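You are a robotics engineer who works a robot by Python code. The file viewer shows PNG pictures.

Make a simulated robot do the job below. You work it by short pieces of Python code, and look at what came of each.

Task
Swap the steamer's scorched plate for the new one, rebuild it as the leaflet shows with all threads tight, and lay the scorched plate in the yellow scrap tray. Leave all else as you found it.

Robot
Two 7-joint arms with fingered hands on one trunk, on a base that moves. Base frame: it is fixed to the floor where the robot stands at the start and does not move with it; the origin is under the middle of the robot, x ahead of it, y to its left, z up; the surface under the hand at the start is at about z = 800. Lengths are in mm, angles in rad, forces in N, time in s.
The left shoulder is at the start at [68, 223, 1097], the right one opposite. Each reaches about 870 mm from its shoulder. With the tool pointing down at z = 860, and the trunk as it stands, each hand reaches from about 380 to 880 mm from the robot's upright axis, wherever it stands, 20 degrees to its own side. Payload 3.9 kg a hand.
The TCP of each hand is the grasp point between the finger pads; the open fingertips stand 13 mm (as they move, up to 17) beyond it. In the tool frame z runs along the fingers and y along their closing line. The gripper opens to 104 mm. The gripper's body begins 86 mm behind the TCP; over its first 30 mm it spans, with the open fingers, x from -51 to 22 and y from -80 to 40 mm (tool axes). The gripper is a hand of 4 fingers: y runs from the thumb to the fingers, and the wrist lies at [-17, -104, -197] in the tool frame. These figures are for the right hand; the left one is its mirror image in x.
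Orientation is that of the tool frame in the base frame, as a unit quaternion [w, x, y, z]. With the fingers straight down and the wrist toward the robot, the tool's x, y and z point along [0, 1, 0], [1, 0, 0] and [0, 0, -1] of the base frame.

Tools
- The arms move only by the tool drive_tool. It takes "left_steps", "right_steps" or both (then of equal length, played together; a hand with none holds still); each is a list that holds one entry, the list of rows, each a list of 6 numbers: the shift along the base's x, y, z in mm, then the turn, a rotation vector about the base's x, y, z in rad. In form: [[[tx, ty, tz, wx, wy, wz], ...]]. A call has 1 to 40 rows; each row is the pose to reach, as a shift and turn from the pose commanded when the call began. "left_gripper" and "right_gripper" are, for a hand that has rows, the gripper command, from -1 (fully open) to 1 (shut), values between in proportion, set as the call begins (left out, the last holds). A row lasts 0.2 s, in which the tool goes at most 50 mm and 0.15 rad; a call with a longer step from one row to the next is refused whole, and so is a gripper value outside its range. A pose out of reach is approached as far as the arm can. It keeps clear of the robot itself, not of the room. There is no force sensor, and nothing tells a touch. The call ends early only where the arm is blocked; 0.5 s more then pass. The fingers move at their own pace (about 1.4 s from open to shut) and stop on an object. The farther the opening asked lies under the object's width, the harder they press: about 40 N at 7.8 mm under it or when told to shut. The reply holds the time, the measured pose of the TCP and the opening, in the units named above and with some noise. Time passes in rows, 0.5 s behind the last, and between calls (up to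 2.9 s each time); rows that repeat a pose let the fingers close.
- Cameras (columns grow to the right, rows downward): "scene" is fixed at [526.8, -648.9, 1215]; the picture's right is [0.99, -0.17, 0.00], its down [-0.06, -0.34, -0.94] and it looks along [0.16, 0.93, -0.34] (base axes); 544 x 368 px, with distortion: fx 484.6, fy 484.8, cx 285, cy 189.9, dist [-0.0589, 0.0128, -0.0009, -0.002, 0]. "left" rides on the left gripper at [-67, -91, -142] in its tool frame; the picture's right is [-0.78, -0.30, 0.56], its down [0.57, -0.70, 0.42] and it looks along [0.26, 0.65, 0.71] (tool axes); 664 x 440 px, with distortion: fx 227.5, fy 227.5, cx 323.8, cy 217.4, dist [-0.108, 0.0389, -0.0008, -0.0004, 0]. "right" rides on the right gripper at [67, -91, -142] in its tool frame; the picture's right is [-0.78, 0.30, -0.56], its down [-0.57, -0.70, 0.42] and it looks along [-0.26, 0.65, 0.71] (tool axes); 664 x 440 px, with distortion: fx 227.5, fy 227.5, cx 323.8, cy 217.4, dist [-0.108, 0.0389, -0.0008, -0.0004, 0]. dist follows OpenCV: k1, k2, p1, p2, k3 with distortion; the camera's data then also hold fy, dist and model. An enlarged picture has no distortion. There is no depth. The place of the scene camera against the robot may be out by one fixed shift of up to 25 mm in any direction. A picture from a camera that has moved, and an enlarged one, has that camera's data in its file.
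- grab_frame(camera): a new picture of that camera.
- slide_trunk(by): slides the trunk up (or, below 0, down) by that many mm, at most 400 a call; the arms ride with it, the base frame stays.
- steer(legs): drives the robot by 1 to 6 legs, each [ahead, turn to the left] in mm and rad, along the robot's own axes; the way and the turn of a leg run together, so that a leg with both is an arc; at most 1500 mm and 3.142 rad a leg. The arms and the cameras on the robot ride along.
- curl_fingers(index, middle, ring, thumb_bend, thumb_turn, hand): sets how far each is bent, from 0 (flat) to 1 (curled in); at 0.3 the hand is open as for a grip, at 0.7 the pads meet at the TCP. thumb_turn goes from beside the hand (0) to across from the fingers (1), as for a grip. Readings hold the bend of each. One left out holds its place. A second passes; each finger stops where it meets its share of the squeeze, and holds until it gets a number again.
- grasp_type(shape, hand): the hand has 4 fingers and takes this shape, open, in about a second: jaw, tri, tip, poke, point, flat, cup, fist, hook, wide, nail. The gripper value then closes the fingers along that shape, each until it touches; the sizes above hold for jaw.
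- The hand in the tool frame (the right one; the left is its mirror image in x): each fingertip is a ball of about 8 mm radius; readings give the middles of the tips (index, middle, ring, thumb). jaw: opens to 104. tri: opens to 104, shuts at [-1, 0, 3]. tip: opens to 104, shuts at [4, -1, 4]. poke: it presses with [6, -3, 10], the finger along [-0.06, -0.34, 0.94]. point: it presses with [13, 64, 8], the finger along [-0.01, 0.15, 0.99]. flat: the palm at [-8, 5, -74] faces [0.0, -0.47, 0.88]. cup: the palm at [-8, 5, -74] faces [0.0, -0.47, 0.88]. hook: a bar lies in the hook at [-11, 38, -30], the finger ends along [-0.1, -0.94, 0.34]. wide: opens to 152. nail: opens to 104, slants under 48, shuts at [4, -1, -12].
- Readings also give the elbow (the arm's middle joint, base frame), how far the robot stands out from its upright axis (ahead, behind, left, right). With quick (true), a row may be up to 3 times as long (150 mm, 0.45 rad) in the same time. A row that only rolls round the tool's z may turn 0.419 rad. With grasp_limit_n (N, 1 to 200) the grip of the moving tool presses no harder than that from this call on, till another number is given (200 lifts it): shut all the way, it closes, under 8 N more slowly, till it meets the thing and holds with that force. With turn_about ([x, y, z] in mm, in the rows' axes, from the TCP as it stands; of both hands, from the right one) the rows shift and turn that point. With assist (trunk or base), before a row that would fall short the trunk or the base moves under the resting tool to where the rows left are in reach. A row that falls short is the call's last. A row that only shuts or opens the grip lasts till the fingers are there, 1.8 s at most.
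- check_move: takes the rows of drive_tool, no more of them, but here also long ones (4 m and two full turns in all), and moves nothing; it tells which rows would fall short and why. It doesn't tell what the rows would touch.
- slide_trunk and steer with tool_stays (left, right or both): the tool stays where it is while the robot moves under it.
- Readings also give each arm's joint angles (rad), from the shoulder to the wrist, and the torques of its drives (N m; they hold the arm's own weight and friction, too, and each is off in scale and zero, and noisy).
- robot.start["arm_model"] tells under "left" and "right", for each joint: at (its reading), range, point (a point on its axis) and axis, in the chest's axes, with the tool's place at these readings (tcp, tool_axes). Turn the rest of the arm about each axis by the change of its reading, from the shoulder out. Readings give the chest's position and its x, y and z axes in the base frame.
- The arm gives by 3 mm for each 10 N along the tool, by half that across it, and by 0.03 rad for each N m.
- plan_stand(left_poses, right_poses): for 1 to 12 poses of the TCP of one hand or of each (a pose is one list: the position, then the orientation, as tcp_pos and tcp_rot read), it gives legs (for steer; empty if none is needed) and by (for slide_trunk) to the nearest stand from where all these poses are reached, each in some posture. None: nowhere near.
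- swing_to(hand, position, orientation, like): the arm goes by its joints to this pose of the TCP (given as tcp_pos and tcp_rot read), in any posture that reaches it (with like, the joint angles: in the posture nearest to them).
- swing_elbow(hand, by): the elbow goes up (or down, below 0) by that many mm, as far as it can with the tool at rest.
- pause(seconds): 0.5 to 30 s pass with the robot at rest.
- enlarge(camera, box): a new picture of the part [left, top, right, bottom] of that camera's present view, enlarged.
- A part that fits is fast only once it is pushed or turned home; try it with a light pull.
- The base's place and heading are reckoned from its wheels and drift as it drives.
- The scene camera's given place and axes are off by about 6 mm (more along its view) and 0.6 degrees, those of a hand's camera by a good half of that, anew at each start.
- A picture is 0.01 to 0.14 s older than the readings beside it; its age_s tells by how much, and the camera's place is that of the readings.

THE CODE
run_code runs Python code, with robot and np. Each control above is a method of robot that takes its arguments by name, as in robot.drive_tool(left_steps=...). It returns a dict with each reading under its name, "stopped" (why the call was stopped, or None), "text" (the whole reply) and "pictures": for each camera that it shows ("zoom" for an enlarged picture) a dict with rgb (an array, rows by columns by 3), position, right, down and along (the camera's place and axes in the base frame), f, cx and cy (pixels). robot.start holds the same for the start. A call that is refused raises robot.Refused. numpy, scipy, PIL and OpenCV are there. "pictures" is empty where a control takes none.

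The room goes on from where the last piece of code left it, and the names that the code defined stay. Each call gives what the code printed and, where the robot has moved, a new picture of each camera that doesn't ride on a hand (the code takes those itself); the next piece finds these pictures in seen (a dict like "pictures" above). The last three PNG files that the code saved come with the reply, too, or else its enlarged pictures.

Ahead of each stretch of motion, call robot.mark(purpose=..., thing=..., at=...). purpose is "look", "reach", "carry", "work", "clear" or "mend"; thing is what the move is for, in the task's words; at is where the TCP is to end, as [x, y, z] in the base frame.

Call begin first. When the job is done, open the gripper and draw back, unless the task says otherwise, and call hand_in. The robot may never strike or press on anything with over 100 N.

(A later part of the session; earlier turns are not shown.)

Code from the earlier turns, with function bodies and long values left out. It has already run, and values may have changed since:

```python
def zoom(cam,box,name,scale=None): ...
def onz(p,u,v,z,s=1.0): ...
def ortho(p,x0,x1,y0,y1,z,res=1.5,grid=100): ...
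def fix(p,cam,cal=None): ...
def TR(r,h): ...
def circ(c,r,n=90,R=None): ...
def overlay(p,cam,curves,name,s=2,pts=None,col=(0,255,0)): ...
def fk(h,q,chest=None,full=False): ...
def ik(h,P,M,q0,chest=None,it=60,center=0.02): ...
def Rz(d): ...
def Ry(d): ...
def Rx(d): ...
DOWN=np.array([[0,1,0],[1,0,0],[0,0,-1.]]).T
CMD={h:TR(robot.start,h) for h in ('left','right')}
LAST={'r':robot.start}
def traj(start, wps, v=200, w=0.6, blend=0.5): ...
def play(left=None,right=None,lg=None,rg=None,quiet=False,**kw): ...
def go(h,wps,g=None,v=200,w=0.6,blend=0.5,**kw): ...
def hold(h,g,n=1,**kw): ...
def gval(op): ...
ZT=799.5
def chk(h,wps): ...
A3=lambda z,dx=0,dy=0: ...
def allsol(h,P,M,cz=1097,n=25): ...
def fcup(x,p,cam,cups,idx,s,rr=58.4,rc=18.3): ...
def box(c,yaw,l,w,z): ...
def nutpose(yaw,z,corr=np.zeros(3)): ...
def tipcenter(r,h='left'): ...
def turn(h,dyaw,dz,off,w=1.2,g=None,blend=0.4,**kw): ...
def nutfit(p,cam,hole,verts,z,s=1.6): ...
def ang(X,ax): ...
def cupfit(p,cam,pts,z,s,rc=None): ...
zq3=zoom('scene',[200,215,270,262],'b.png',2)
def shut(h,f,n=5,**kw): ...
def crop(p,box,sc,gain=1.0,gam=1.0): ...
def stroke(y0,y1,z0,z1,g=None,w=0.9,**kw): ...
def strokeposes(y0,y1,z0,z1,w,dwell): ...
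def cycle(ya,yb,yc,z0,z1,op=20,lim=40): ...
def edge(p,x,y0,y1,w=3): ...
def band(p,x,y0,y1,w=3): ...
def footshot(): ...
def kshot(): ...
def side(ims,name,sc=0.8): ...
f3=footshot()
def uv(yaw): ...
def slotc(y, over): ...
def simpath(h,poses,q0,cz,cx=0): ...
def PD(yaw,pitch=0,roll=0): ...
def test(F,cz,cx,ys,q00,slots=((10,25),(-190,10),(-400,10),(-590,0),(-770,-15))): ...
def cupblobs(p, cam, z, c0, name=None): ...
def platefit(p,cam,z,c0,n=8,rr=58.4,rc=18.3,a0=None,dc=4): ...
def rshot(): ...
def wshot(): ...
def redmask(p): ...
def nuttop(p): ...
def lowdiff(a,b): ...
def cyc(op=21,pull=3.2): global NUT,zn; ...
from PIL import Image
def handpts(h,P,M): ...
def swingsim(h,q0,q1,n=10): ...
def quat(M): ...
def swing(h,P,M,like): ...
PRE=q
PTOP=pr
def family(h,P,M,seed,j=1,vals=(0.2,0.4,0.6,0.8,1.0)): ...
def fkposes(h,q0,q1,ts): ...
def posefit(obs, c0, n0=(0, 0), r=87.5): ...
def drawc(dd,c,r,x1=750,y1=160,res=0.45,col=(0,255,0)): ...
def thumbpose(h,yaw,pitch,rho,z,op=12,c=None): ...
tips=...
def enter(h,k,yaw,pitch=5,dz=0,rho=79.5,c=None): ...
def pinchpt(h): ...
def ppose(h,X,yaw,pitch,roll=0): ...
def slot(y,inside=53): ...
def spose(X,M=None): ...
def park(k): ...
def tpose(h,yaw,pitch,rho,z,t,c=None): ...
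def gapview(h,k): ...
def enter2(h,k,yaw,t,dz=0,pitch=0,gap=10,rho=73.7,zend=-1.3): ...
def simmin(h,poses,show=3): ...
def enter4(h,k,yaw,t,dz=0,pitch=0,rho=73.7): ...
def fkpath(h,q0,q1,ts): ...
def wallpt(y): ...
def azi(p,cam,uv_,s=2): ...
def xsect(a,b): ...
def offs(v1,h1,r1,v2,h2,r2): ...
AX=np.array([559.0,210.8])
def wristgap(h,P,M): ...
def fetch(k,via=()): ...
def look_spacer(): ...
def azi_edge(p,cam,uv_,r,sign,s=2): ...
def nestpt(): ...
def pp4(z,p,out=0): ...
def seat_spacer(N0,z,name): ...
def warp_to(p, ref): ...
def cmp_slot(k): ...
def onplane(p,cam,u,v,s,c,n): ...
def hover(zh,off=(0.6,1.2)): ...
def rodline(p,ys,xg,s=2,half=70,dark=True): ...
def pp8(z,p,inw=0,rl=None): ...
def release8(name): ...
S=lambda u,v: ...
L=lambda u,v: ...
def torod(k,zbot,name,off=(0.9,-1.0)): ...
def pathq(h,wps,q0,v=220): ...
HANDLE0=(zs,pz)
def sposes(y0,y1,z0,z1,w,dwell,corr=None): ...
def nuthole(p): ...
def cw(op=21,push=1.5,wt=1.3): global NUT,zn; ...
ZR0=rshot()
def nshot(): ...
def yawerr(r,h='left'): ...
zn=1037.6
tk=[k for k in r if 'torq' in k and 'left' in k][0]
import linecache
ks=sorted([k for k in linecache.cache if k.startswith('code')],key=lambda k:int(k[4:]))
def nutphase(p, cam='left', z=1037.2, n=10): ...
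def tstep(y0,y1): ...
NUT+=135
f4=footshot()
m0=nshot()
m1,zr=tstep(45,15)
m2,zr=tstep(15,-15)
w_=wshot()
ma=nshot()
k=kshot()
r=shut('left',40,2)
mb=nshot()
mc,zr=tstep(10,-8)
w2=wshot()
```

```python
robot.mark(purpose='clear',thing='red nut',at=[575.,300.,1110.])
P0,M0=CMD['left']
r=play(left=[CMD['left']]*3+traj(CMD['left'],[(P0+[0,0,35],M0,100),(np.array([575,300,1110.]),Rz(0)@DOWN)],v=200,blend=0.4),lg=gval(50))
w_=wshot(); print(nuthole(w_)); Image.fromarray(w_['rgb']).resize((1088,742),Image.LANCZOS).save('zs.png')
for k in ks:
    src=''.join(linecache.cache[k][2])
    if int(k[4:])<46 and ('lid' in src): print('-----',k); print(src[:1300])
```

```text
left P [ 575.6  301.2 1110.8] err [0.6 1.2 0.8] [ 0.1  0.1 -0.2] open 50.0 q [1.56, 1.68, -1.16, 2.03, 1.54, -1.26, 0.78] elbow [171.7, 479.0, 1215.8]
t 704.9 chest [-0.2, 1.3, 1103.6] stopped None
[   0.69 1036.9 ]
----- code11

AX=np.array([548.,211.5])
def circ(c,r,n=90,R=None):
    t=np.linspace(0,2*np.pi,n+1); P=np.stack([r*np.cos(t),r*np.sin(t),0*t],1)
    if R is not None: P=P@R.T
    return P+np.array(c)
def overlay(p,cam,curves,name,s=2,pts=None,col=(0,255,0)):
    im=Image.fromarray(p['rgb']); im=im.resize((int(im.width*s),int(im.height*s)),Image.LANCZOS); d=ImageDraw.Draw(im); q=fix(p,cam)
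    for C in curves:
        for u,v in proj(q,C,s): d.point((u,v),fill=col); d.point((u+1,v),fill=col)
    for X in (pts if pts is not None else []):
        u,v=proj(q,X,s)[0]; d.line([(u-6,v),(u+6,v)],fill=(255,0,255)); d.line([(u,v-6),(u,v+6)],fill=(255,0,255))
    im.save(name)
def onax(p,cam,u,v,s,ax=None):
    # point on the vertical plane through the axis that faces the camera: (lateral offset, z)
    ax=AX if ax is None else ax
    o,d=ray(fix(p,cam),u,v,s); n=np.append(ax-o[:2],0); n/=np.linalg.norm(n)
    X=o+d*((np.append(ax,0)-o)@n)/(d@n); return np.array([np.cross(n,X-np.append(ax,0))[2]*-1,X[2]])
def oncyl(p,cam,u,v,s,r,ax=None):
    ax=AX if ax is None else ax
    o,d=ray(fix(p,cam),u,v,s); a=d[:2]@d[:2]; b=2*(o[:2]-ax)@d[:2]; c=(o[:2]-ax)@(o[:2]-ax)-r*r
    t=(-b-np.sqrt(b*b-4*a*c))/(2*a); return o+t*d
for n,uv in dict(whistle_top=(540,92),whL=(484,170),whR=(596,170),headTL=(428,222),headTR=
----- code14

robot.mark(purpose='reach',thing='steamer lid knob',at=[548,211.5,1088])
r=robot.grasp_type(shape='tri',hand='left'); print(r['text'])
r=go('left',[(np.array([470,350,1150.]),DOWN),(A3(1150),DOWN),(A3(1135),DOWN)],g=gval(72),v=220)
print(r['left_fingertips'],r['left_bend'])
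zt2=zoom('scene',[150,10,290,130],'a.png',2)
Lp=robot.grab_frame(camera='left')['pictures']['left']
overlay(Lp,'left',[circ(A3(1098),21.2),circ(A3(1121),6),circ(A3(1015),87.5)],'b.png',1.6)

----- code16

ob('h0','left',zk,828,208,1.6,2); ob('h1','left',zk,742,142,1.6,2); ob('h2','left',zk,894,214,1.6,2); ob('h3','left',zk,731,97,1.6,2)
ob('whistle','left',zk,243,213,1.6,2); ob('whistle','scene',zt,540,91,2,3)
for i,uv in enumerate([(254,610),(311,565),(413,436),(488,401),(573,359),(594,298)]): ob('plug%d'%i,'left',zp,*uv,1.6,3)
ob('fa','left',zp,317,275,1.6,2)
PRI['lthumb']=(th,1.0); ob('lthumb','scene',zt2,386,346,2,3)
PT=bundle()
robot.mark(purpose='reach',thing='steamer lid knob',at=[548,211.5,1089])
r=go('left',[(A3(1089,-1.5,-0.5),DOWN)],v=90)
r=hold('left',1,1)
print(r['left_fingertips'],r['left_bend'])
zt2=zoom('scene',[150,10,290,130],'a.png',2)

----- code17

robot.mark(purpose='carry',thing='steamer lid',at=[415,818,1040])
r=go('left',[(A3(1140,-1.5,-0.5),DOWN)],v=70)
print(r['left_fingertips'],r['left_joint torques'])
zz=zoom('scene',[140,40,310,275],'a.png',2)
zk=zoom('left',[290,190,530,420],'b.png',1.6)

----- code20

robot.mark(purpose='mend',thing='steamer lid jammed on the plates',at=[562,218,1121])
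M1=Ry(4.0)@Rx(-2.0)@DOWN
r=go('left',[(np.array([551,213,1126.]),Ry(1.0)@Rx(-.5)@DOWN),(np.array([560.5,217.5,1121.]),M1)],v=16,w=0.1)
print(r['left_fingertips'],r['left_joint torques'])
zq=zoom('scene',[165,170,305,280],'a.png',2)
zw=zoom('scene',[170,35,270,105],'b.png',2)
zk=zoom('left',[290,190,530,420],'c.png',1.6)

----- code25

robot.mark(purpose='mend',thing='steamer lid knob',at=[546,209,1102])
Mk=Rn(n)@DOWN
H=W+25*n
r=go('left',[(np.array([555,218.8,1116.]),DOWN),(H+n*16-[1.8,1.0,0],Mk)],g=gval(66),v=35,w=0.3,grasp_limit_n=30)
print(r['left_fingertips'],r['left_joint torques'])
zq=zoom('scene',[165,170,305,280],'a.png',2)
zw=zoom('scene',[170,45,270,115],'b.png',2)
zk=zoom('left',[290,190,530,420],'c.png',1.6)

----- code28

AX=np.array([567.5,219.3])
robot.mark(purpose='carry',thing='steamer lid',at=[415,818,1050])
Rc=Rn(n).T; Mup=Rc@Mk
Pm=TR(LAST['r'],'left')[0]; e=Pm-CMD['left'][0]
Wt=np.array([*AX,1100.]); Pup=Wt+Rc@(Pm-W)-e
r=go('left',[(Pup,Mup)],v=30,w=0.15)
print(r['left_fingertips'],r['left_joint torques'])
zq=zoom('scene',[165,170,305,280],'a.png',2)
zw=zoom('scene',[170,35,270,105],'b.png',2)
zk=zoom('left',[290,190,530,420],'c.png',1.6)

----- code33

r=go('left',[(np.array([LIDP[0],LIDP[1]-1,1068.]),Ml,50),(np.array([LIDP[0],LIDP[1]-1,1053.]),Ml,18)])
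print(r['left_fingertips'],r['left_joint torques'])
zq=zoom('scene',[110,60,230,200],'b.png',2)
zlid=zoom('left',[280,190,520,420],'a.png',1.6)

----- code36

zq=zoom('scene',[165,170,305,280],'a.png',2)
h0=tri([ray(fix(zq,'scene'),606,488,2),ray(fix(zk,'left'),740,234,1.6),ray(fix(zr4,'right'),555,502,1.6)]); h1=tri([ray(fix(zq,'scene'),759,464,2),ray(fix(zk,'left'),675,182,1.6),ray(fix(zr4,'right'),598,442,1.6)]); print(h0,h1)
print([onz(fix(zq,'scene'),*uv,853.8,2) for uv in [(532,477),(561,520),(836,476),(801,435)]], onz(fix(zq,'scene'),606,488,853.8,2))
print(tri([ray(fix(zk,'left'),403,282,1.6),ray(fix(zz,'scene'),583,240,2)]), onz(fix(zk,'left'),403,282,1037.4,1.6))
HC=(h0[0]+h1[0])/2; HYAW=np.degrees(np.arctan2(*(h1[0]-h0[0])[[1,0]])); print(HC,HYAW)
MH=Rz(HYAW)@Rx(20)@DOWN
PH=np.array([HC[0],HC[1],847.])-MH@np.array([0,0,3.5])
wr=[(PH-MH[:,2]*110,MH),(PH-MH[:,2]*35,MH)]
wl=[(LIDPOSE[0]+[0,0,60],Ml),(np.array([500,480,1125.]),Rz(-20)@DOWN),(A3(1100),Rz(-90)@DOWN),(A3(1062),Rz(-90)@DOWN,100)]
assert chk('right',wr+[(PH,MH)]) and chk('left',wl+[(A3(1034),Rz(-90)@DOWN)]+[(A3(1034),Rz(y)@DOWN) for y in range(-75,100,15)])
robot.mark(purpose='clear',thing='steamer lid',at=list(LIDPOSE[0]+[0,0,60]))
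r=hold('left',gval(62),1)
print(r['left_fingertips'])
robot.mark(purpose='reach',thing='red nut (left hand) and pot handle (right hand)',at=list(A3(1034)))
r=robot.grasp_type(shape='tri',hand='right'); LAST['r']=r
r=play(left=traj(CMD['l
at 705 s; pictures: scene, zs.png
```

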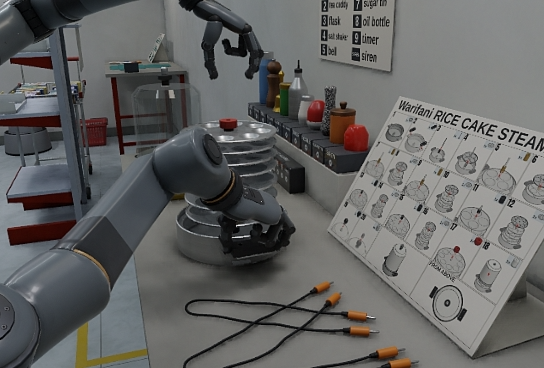

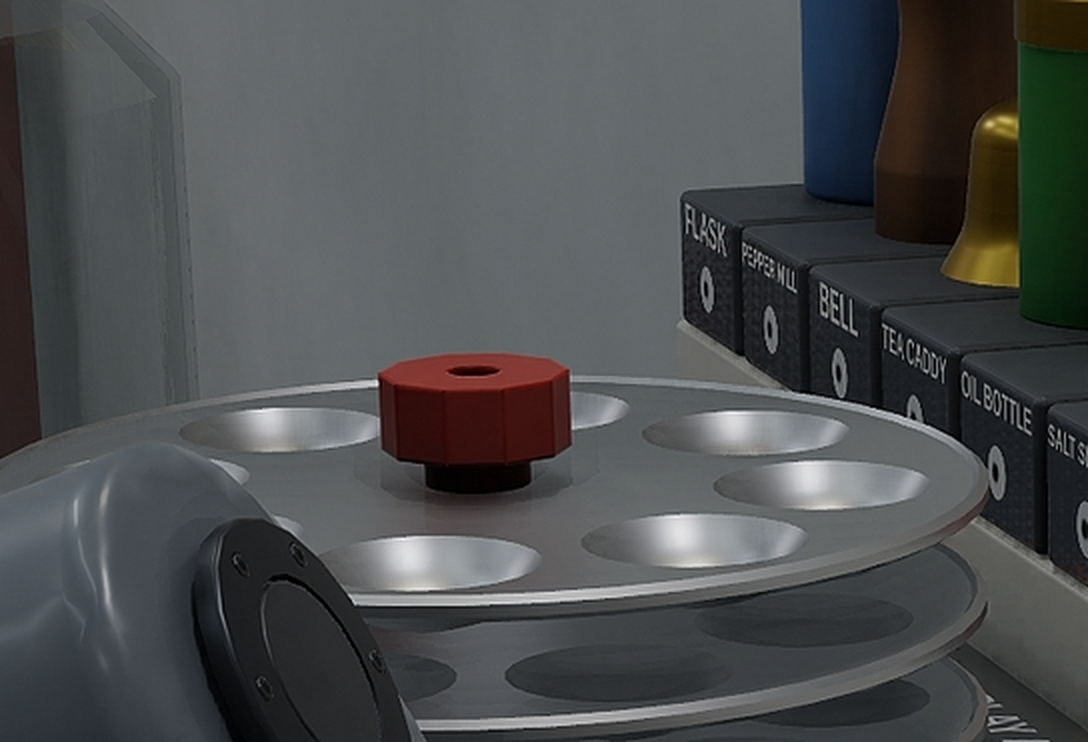

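```python
robot.mark(purpose='clear',thing='pot handle',at=[560.,-130.,980.])
print(np.array(PRE['position']),np.array(PTOP['position']))
PR,MR=CMD['right']
w=[(PR-MR[:,2]*60,MR,90),(np.array([575,-30,960.]),Rz(0)@Rx(10)@DOWN),(np.array([550,-150,980.]),Rz(-20)@DOWN)]
assert chk('right',w)
r=play(right=[CMD['right']]*3+traj(CMD['right'],w,v=200),rg=gval(92))
PNOW=robot.grab_frame(camera='right')['pictures']['right']
Image.fromarray(PNOW['rgb']).resize((1328,880),Image.LANCZOS).save('r.png')
Image.fromarray(np.concatenate([np.array(ortho(fix(p_,'right'),400,820,-480,80,ZT+3,res=0.8,grid=50)) for p_ in (PRE,PNOW)],1)).save('a.png')
```

```text
[ 503.49 -433.32 1154.35] [ 461.1 -212.3 1099.8]
every row is in reach
right P [ 549.3 -149.9  979.6] err [-0.7  0.1 -0.4] [ 0.3 -0.1 -0. ] open 93.2 q [0.96, 1.02, -0.77, 2.23, 0.82, -1.83, 1.49] elbow [288.1, -419.1, 1056.8]
t 709.1 chest [0.4, -0.5, 1104.8] stopped None
at 709 s; pictures: scene, r.png, a.png
```

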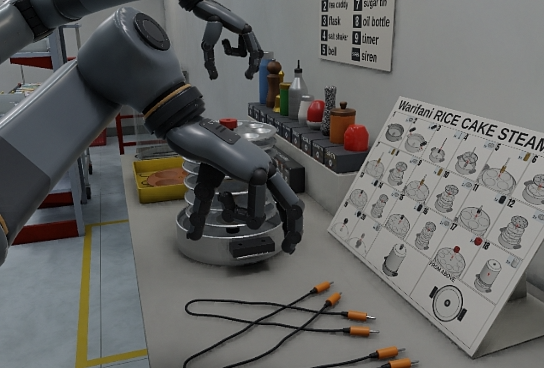

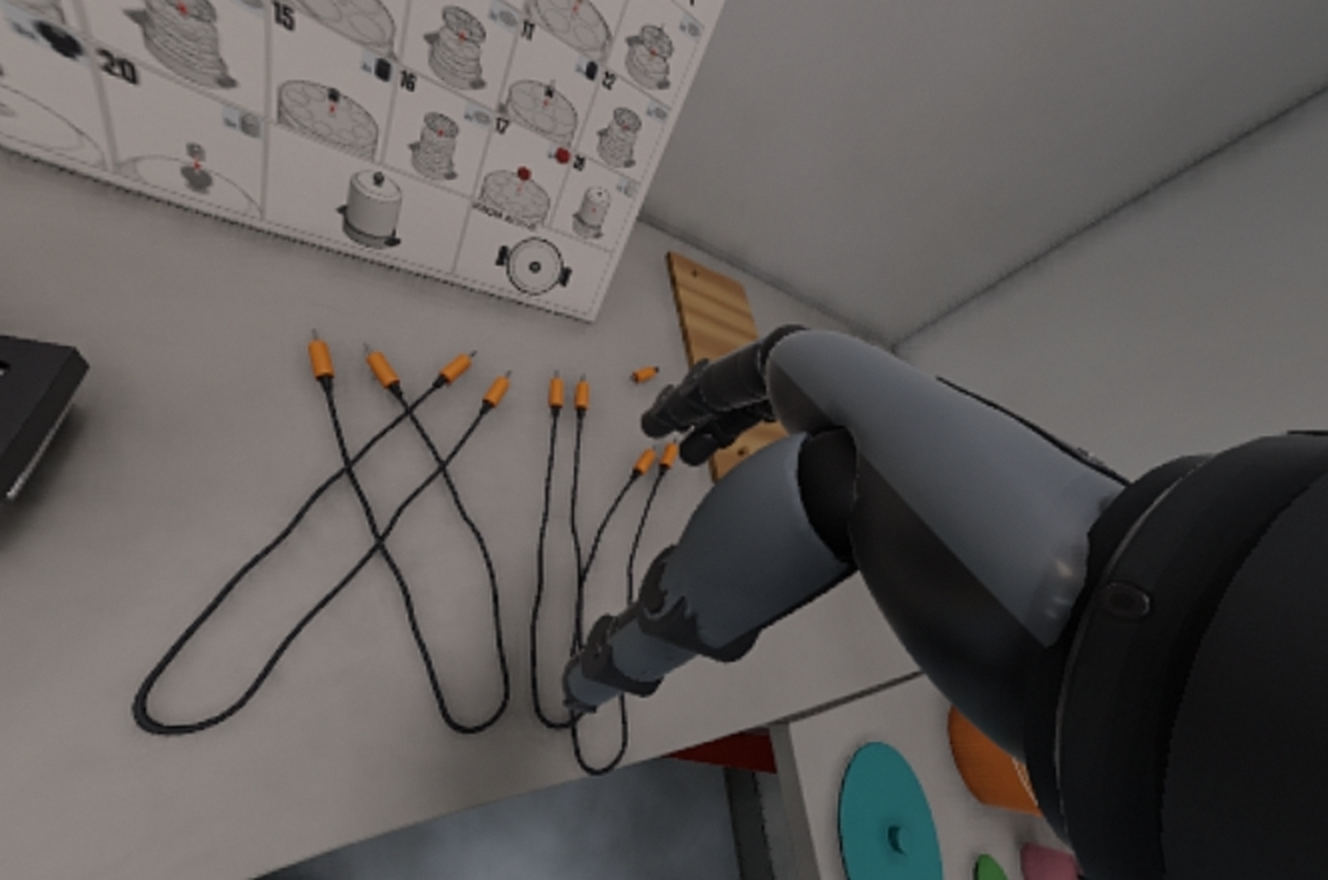

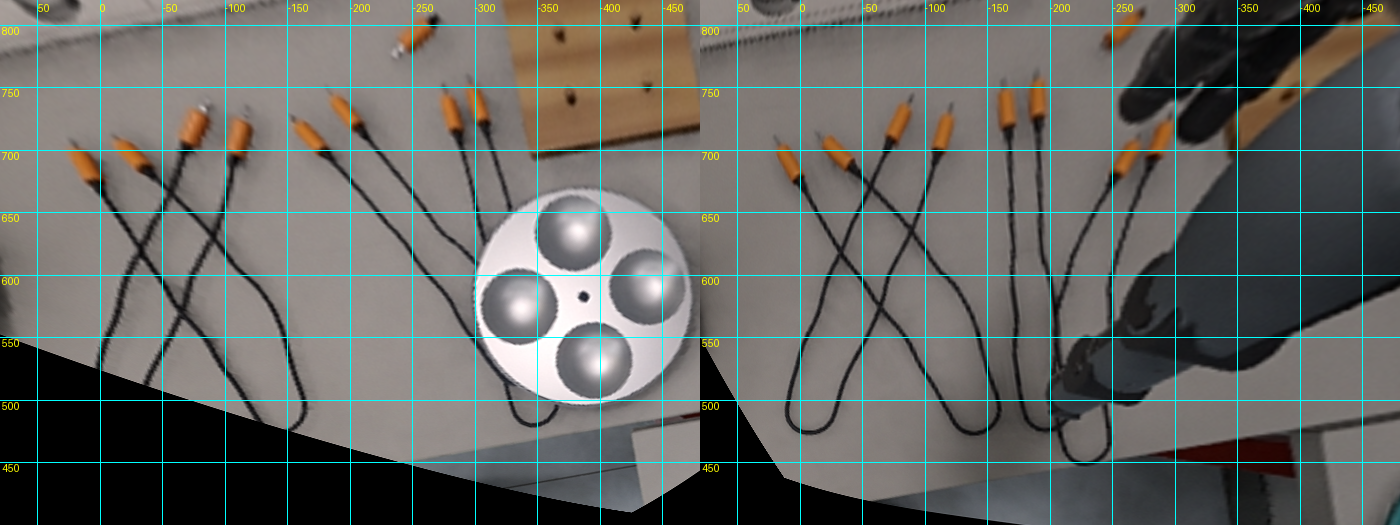

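```python
pz=zoom('right',[230,150,360,410],'zr.png',1)
Image.fromarray(np.concatenate([np.array(ortho(fix(p_,'right'),430,770,-380,-140,ZT+2,res=0.4,grid=50)) for p_ in (PRE,pz)],1)).save('a.png')
zs=zoom('scene',[215,222,295,272],'zs.png',1)
a=HANDLE0[0]['rgb'].mean(2); b=zs['rgb'].mean(2)
Image.fromarray(np.clip(np.stack([a,b,b],2)**0.7*8,0,255).astype(np.uint8)).resize((1088,742),Image.LANCZOS).save('zs.png')
```

```text
1.59 times; it has an f, cx and cy of its own (441, 664, 3)
6.79 times; it has an f, cx and cy of its own (371, 544, 3)
at 709 s; pictures: zr.png, a.png, zs.png
```

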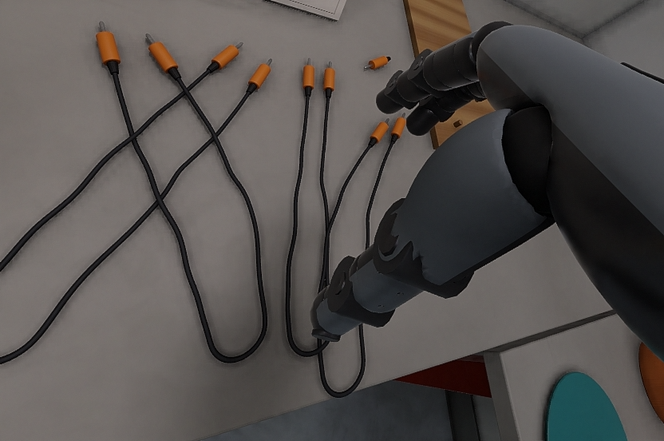

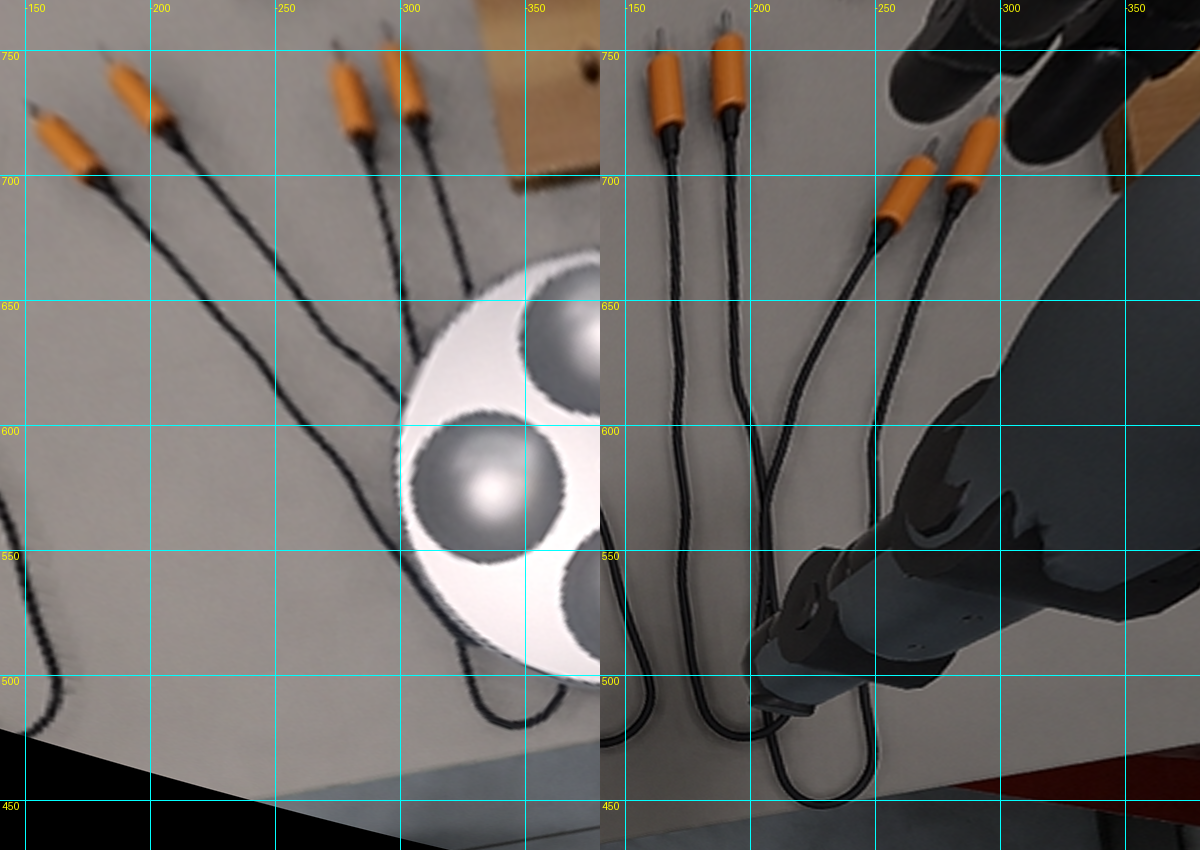

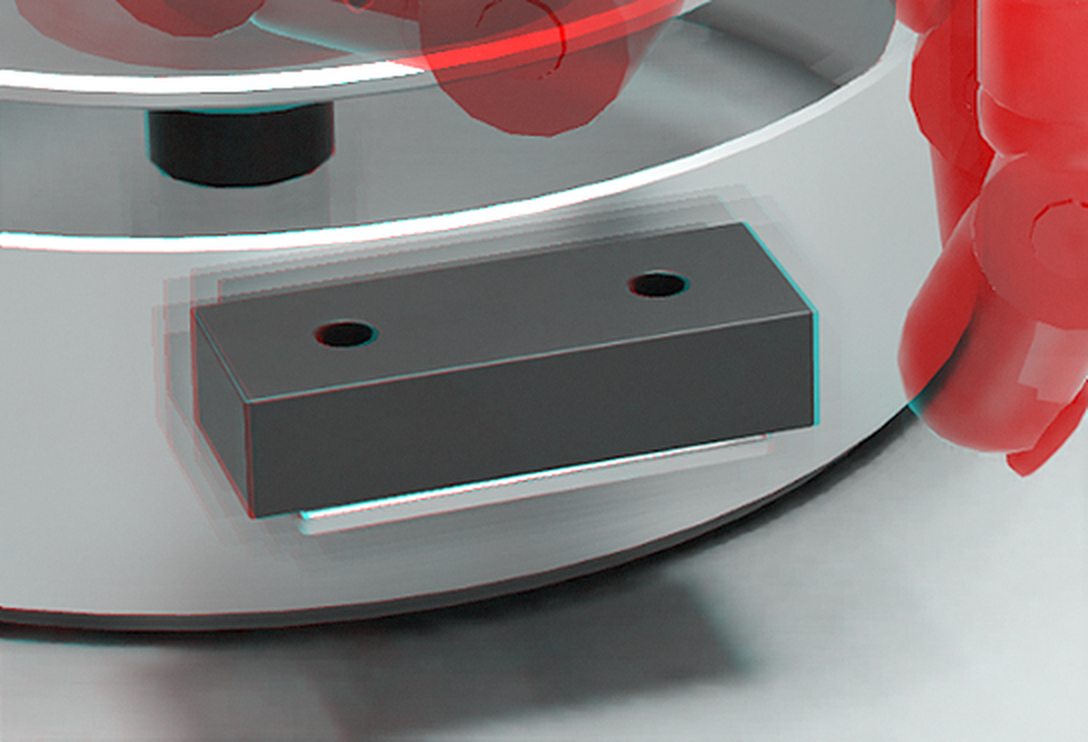

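```python
robot.mark(purpose='mend',thing='lead that I shoved (outer one)',at=[449.,-228.,812.])
r=robot.grasp_type(shape='tip',hand='right'); LAST['r']=r
TP=np.array([4,-1,0.])
def cpose(x,y,z,yaw): M=Rz(yaw)@DOWN; return (np.array([x,y,z])-M@TP,M)
w=[cpose(465,-222,880,-4),(*cpose(449.5,-228,830,0),90)]
assert chk('right',w+[cpose(449.5,-228,811,0),cpose(480,-362,811,14)])
r=go('right',w,g=gval(16),v=200); print(r['right_fingertips'],tips('right'))
pz=zoom('right',[220,170,420,350],'zr.png',2)
T=tips('right'); overlay(pz,'right',[circ([T[i][0],T[i][1],ZT+2],8,60) for i in (0,3)],'zr.png',2)
```

```text
every row is in reach
right P [ 451.8 -232.5  830.6] err [ 1.3 -0.5  0.6] [-0.1  0.1  0. ] open 15.3 q [-0.05, 1.07, -0.36, 2.5, 0.44, -1.36, 0.95] elbow [86.8, -473.5, 954.5]
t 712.6 chest [-0.4, -0.6, 1103.7] stopped None
[[7.4, 14.0, 4.0], [-11.0, -2.7, -46.6], [-30.0, -7.3, -53.8], [0.3, -16.7, 3.0]] [[ 465.79 -225.11  826.57]
 [ 449.17 -243.43  877.22]
 [ 444.58 -262.42  884.45]
 [ 435.1  -232.2   827.62]]
2.34 times; it has an f, cx and cy of its own (441, 664, 3)
at 713 s; pictures: scene, zr.png
```

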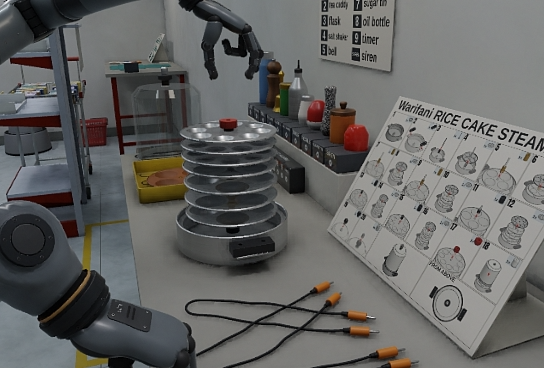

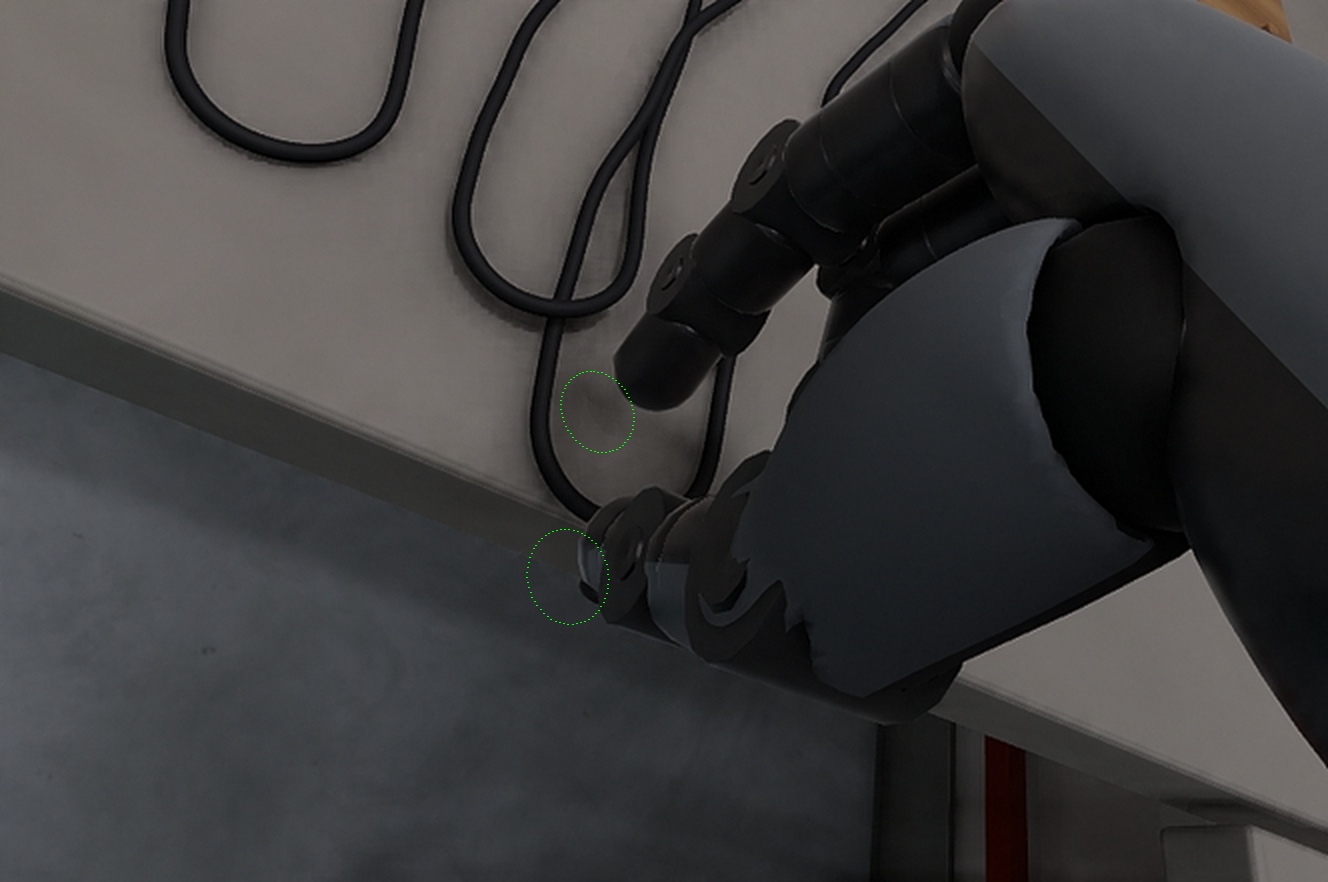

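```python
robot.mark(purpose='mend',thing='lead that I shoved (outer one)',at=[482.,-352.,812.])
r=go('right',[(*cpose(448.5,-229.5,811.3,0),40)],blend=0.3,quiet=True); print(TR(r,'right')[0],r['right_joint torques'])
r=hold('right',gval(2),2,quiet=True); print(r['right_opening'],tips('right')[[0,3]])
w=[cpose(458,-270,811.3,4),cpose(469,-312,811.3,9)]
r=go('right',w,v=70,blend=0.3); print(tips('right')[[0,3]])
pr=robot.grab_frame(camera='right')['pictures']['right']; pz=zoom('right',[220,100,420,350],'zr.png',2)
pk=zoom('left',[440,0,664,150],'zl.png',1.5)
```

```text
[ 449.2 -233.2  813.4] [5.47, 5.16, 5.86, 2.38, -0.81, 0.21, -0.01]
0.0 [[ 451.61 -226.39  808.31]
 [ 447.6  -236.    809.59]]
right P [ 471.1 -316.3  810.9] err [ 0.5 -0.5 -0.4] [0.1 0.2 0.1] open 0.0 q [-0.24, 1.19, -0.08, 2.34, 0.75, -1.04, 0.59] elbow [49.3, -488.0, 992.7]
t 717.3 chest [-0.4, -0.6, 1103.6] stopped None
[[ 463.62 -311.32  810.94]
 [ 476.19 -319.64  811.48]]
1.68 times; it has an f, cx and cy of its own (441, 664, 3)
2.66 times; it has an f, cx and cy of its own (441, 664, 3)
at 720 s; pictures: scene, zr.png, zl.png
```

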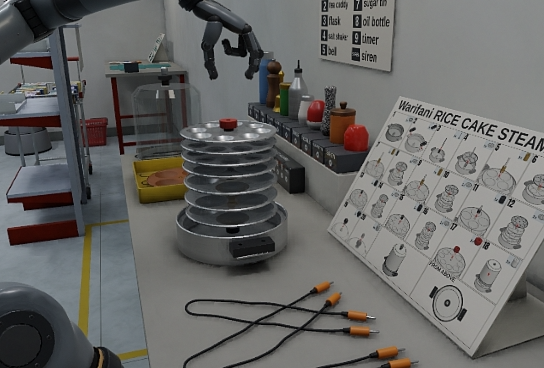

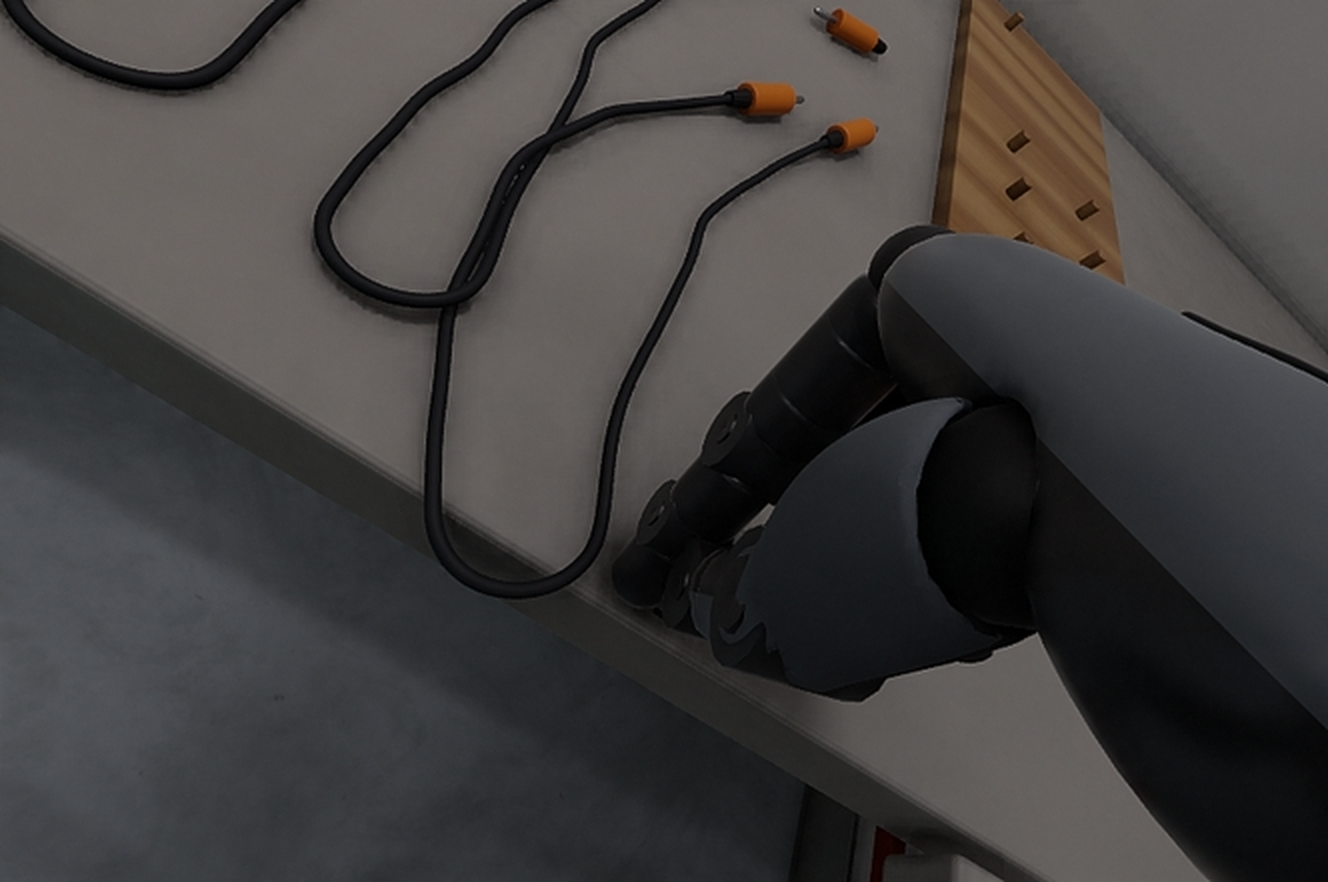

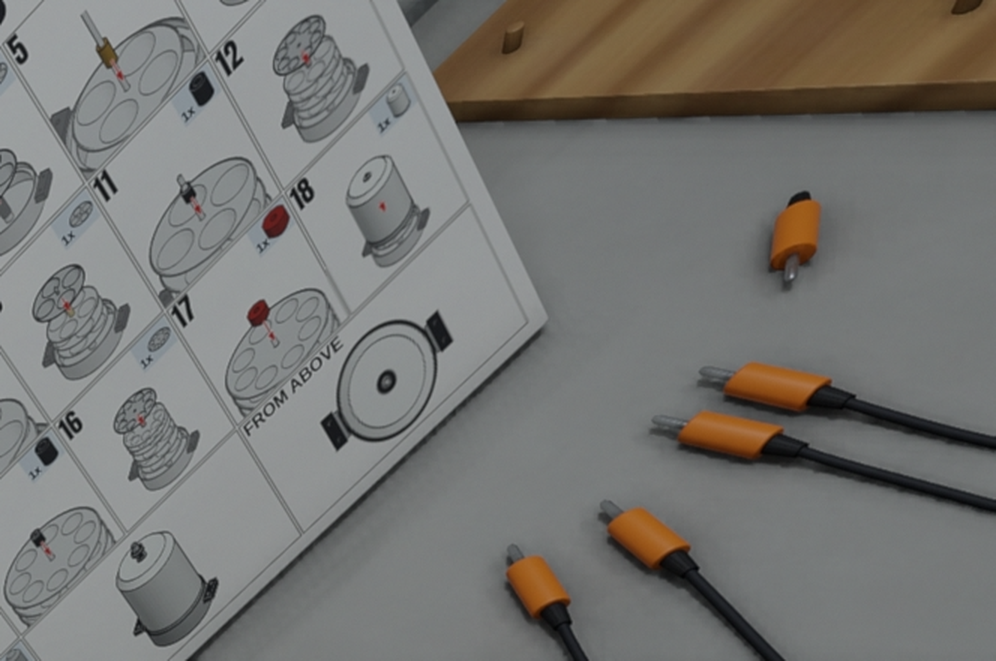

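```python
pz=zoom('right',[130,40,400,330],'zr.png',1)
Image.fromarray(np.concatenate([np.array(ortho(fix(p_,'right'),420,770,-380,-140,ZT+2,res=0.4,grid=50)) for p_ in (PRE,pz)],1)).save('a.png')
print(LAST['r']['right_fingertips'],LAST['r']['right_bend'])
```

```text
1.41 times; it has an f, cx and cy of its own (441, 664, 3)
[[6.1, -6.6, 0.0], [-10.8, -1.2, -55.6], [-30.2, -3.8, -64.8], [-4.1, 4.5, -0.6]] [0.74, 0.99, 1.0, 0.7, 1.0]
at 722 s; pictures: zr.png, a.png
```

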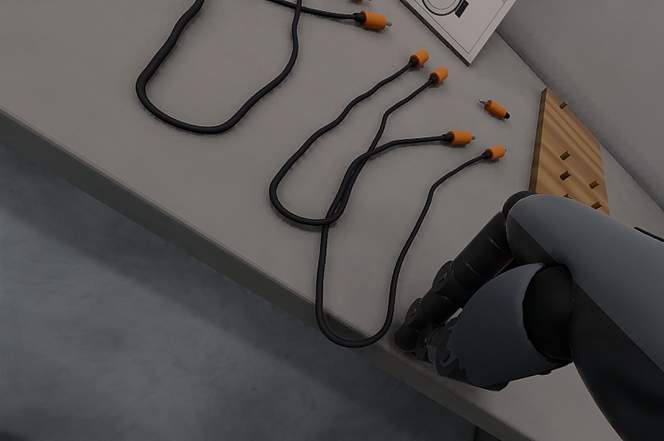

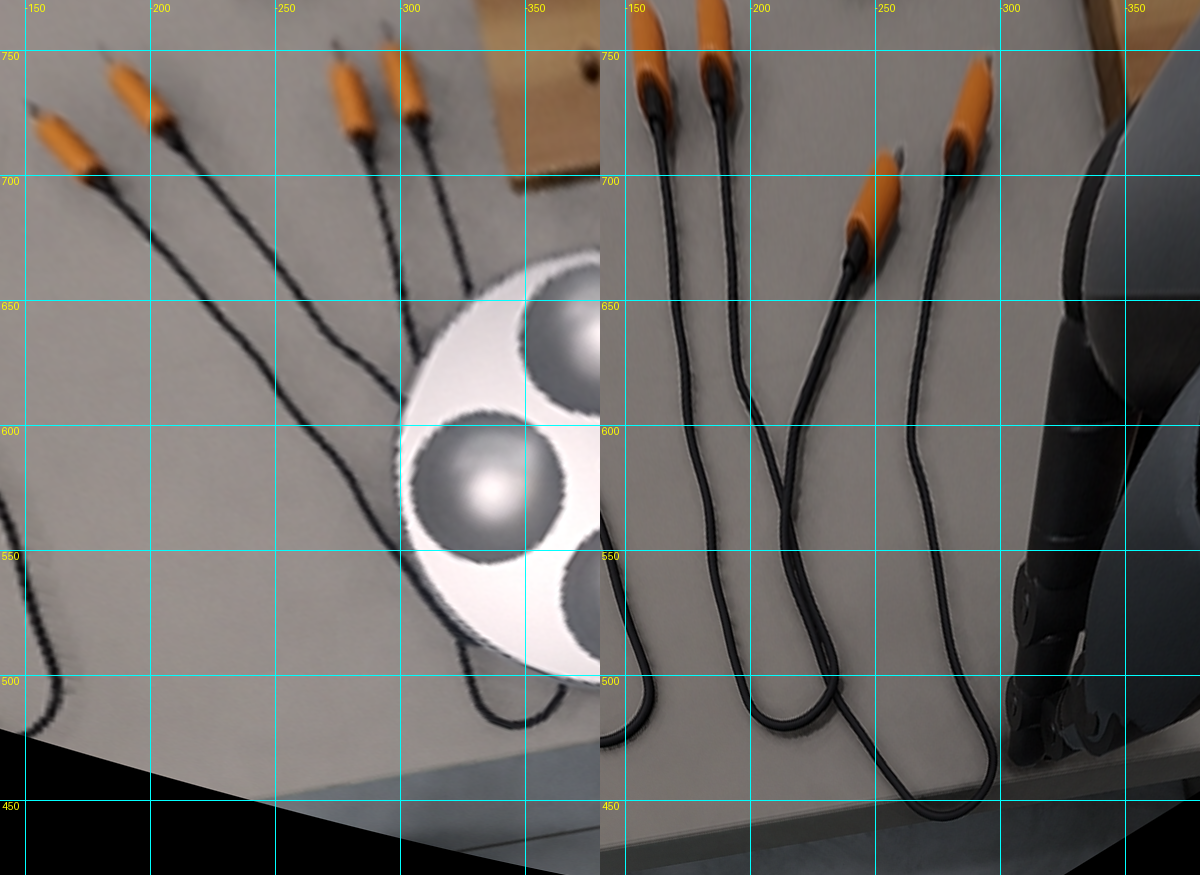

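```python
pzc=fix(pz,'right')
for nm,a,b in [('c',(452,139),(470,138)),('d',(491,155),(503,152))]: print(nm,onz(pzc,*a,ZT+6.5,1),onz(pzc,*b,ZT+6.5,1))
pp_=fix(PRE,'right')
robot.mark(purpose='mend',thing='plug of the outer lead',at=[715.,-287.,812.])
P0,M0=CMD['right']
r=go('right',[(P0+[3,0,45],M0,120)],g=gval(26),blend=0.3,quiet=True)
r=robot.grasp_type(shape='tri',hand='right'); LAST['r']=r
def gpose(x,y,z,head): M=Rz(head+90)@DOWN; return (np.array([x,y,z])-M@np.array([-1.3,0,0]),M)
w=[gpose(600,-305,880,-45),gpose(708,-288,860,-17),(*gpose(712,-287,845,-15),80)]
assert chk('right',w+[gpose(712,-287,812,-15),gpose(738,-305,812,15)])
r=go('right',w,g=gval(24),v=220,w=0.7); print(r['right_fingertips'])
pz=zoom('right',[190,150,400,340],'zr.png',2)
T=tips('right'); overlay(pz,'right',[circ([T[i][0],T[i][1],ZT+6.5],8,60) for i in (0,1,3)],'zr.png',2)
```

```text
c [ 662.94 -246.83  806.  ] [ 691.34 -258.    806.  ]
d [ 699.61 -285.25  806.  ] [ 726.05 -293.78  806.  ]
right hand would fall short: row 5 (row 5: the arm is stretched; short by 32.0 mm and 0.506 rad; no clear posture reaches the last pose from here; it does with the base 200.0 mm ahead and 0.0 to the left; with assist the robot looks for a place from which the rows are in reach)
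right fingertips at the last pose, as now bent (base frame): [[711.0, -255.0, 808.0], [732.0, -245.0, 808.0], [767.0, -304.0, 866.0], [752.0, -363.0, 811.0]]
Traceback (most recent call last):
  File "code280", line 10, in <module>
    assert chk('right',w+[gpose(712,-287,812,-15),gpose(738,-305,812,15)])
           ~~~^^^^^^^^^^^^^^^^^^^^^^^^^^^^^^^^^^^^^^^^^^^^^^^^^^^^^^^^^^^^
AssertionError
at 725 s; pictures: scene
```

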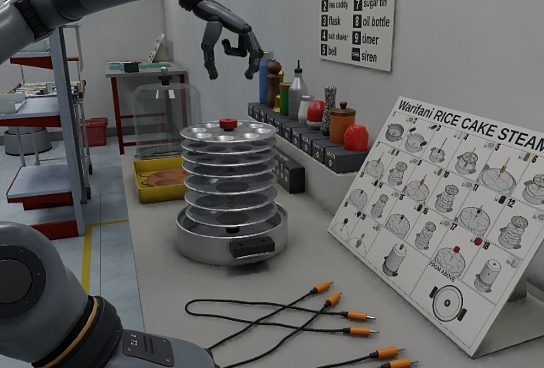

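```python
def gpose(x,y,z,head,side=-90,lean=0): M=Rz(head)@Ry(-lean)@Rz(side)@DOWN; return (np.array([x,y,z])-M@np.array([-1.3,0,0]),M)
q0=np.array(LAST['r']['right_joint angles']); ch=LAST['r']['chest position']
for side,lean in ((-90,0),(-90,8),(90,12),(90,16)):
    w=[gpose(600,-305,880,-17-side*0.4,side,lean*0.6),gpose(712,-288,845,-17,side,lean),gpose(712,-288,812,-17,side,lean),gpose(736,-305,812,14,side,lean),gpose(677,-252,812,-22,side,lean),gpose(728,-270,812,12,side,lean)]
    print('side',side,'lean',lean); chk('right',w)
    q=q0.copy(); cur=CMD['right']
    for wp in w:
        for P,M in traj(cur,[wp],v=200,w=0.6): q,e,a=ik('right',P,M,q,ch,it=16,center=0.01)
        cur=wp; pts=fk('right',q,ch,True)[2]; print('  ',q.round(2),round(e,1),'elb',pts[3].round(0),'wr',pts[5].round(0))
```

```text
side -90 lean 0
right hand would fall short: row 3 (row 3: the arm is stretched; short by 11.0 mm and 0.0 rad; another posture of the arm reaches the last pose; with assist the robot looks for a place from which the rows are in reach)
right fingertips at the last pose, as now bent (base frame): [[752.0, -321.0, 808.0], [731.0, -330.0, 808.0], [698.0, -269.0, 866.0], [717.0, -211.0, 811.0]]
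   [ 0.82  0.96 -0.8   1.81  0.65 -1.98  1.96] 0.0 elb [ 275. -419. 1014.] wr [ 551. -211. 1077.]
   [ 1.43  0.31 -1.51  0.35  1.22 -1.74  2.18] 0.5 elb [ 377. -205. 1076.] wr [ 727. -184. 1042.]
   [ 1.43  0.24 -1.84  0.26  1.54 -1.64  2.17] 4.8 elb [ 373. -190. 1061.] wr [ 722. -184. 1010.]
   [ 1.38  0.65 -1.61  0.93  1.13 -1.44  2.  ] 0.0 elb [ 366. -303. 1088.] wr [ 696. -207. 1009.]
   [ 1.35  0.49 -1.42  0.82  1.22 -1.86  2.53] 0.0 elb [ 373. -261. 1069.] wr [ 702. -149. 1009.]
   [ 1.32  0.59 -1.46  0.94  1.01 -1.56  2.04] 0.0 elb [ 366. -293. 1070.] wr [ 691. -171. 1009.]
side -90 lean 8
every row is in reach
   [ 0.72  0.93 -0.71  1.86  0.55 -1.96  1.95] 0.0 elb [ 262. -420.  993.] wr [ 536. -217. 1075.]
   [ 1.19  0.47 -0.98  0.8   0.65 -1.88  2.34] 0.0 elb [ 364. -269. 1036.] wr [ 702. -176. 1037.]
   [ 1.16  0.41 -0.96  0.72  0.6  -1.82  2.34] 0.0 elb [ 361. -256. 1022.] wr [ 702. -176. 1004.]
   [ 1.    0.59 -0.89  1.04  0.46 -1.58  1.91] 0.0 elb [ 336. -320. 1000.] wr [ 669. -214. 1004.]
   [ 1.02  0.33 -0.7   0.9   0.34 -1.99  2.42] 7.5 elb [ 346. -250.  984.] wr [ 677. -139. 1005.]
   [ 0.95  0.43 -0.69  1.01  0.24 -1.68  1.88] 0.0 elb [ 334. -284.  974.] wr [ 664. -177. 1004.]
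side 90 lean 12
right hand would fall short: row 4, 5, 6 (row 4: the arm is stretched; short by 15.0 mm and 0.262 rad; no clear posture reaches the last pose from here; it does with the base 100.0 mm ahead and 0.0 to the left; it does with the tool turned by [0.105, -0.506, 0.0] rad about the base axes; with assist the robot looks for a place from which the rows are in reach)
right fingertips at the last pose, as now bent (base frame): [[704.0, -218.0, 805.0], [726.0, -210.0, 810.0], [746.0, -273.0, 871.0], [739.0, -329.0, 811.0]]
   [ 0.45  1.21 -0.38  1.93  1.22 -1.08 -0.06] 0.0 elb [ 184. -481. 1023.] wr [ 511. -361. 1077.]
   [ 0.92  0.84 -0.55  1.13  1.54 -1.25 -1.12] 0.0 elb [ 305. -390. 1021.] wr [ 657. -380. 1040.]
   [ 0.88  0.79 -0.54  1.09  1.51 -1.22 -1.17] 0.0 elb [ 304. -382. 1007.] wr [ 657. -380. 1007.]
   [ 1.2   0.62 -0.59  0.47  1.6  -1.6  -1.91] 39.4 elb [ 358. -314. 1063.] wr [ 698. -400. 1018.]
   [ 0.72  0.86 -0.52  1.44  1.38 -1.14 -0.86] 0.0 elb [ 269. -408.  984.] wr [ 614. -339. 1007.]
   [ 1.23  0.56 -0.59  0.42  1.59 -1.54 -1.87] 19.4 elb [ 364. -296. 1065.] wr [ 705. -372. 1012.]
side 90 lean 16
right hand would fall short: row 4, 6 (row 4: the arm is stretched; short by 10.0 mm and 0.192 rad; the last pose is in reach with the trunk moved by -50.0 mm; with assist the robot looks for a place from which the rows are in reach)
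right fingertips at the last pose, as now bent (base frame): [[704.0, -217.0, 805.0], [726.0, -210.0, 811.0], [742.0, -274.0, 872.0], [740.0, -329.0, 811.0]]
   [ 0.44  1.22 -0.4   1.96  1.17 -1.07 -0.04] 0.0 elb [ 182. -482. 1024.] wr [ 506. -354. 1076.]
   [ 0.86  0.87 -0.55  1.23  1.51 -1.18 -1.1 ] 0.0 elb [ 293. -402. 1016.] wr [ 644. -376. 1038.]
   [ 0.83  0.83 -0.55  1.19  1.49 -1.15 -1.15] 0.0 elb [ 292. -395. 1001.] wr [ 644. -376. 1005.]
   [ 1.36  0.5  -0.57  0.09  1.58 -1.53 -2.14] 29.4 elb [ 375. -270. 1097.] wr [ 690. -404. 1012.]
   [ 2.95 -0.32  0.12  0.05  2.84 -1.99 -2.98] 1110.4 elb [  90.   16. 1323.] wr [ 159.  323. 1474.]
   [ 2.95 -0.32 -0.38  0.05  2.84 -1.99 -2.98] 1090.6 elb [  90.   26. 1310.] wr [ 187.  321. 1468.]
at 732 s; pictures: scene
```

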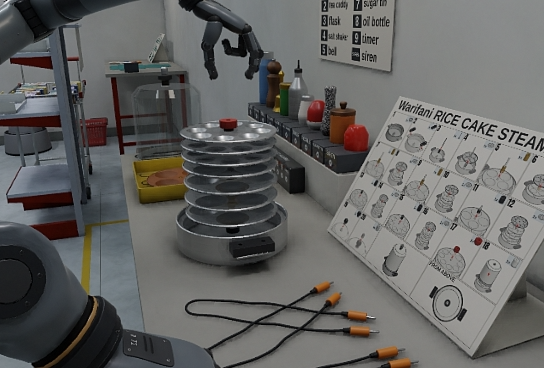

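```python
G=lambda x,y,z,head: gpose(x,y,z,head,-90,8)
robot.mark(purpose='mend',thing='plug of the outer lead',at=[713.,-289.,812.])
w=[gpose(600,-305,885,35,-90,4),G(708,-290,862,-17),(*G(712.5,-289.5,842,-17.5),80)]
r=go('right',w,g=gval(24),v=220,w=0.7); print(r['right_fingertips'])
pz=zoom('right',[190,150,400,340],'zr.png',2)
T=tips('right'); overlay(pz,'right',[circ([T[i][0],T[i][1],ZT+6.5],8,60) for i in (0,1,3)],'zr.png',2); print(T)
```

```text
right P [ 714.1 -288.9  842.9] err [0.4 1.  0.7] [-0.1  0.2 -0.2] open 23.1 q [1.14, 0.36, -0.72, 0.72, 0.37, -1.9, 2.25] elbow [359.6, -249.8, 1017.9]
t 736.5 chest [0.4, -1.0, 1102.5] stopped None
[[9.5, 19.5, 3.9], [-10.6, 20.2, 3.7], [-30.6, -6.9, -53.1], [0.7, -21.2, 2.6]]
2.20 times; it has an f, cx and cy of its own (441, 664, 3)
[[ 717.66 -310.5   840.39]
 [ 698.44 -305.13  837.86]
 [ 680.48 -270.8   891.33]
 [ 721.52 -269.02  840.35]]
at 737 s; pictures: scene, zr.png
```

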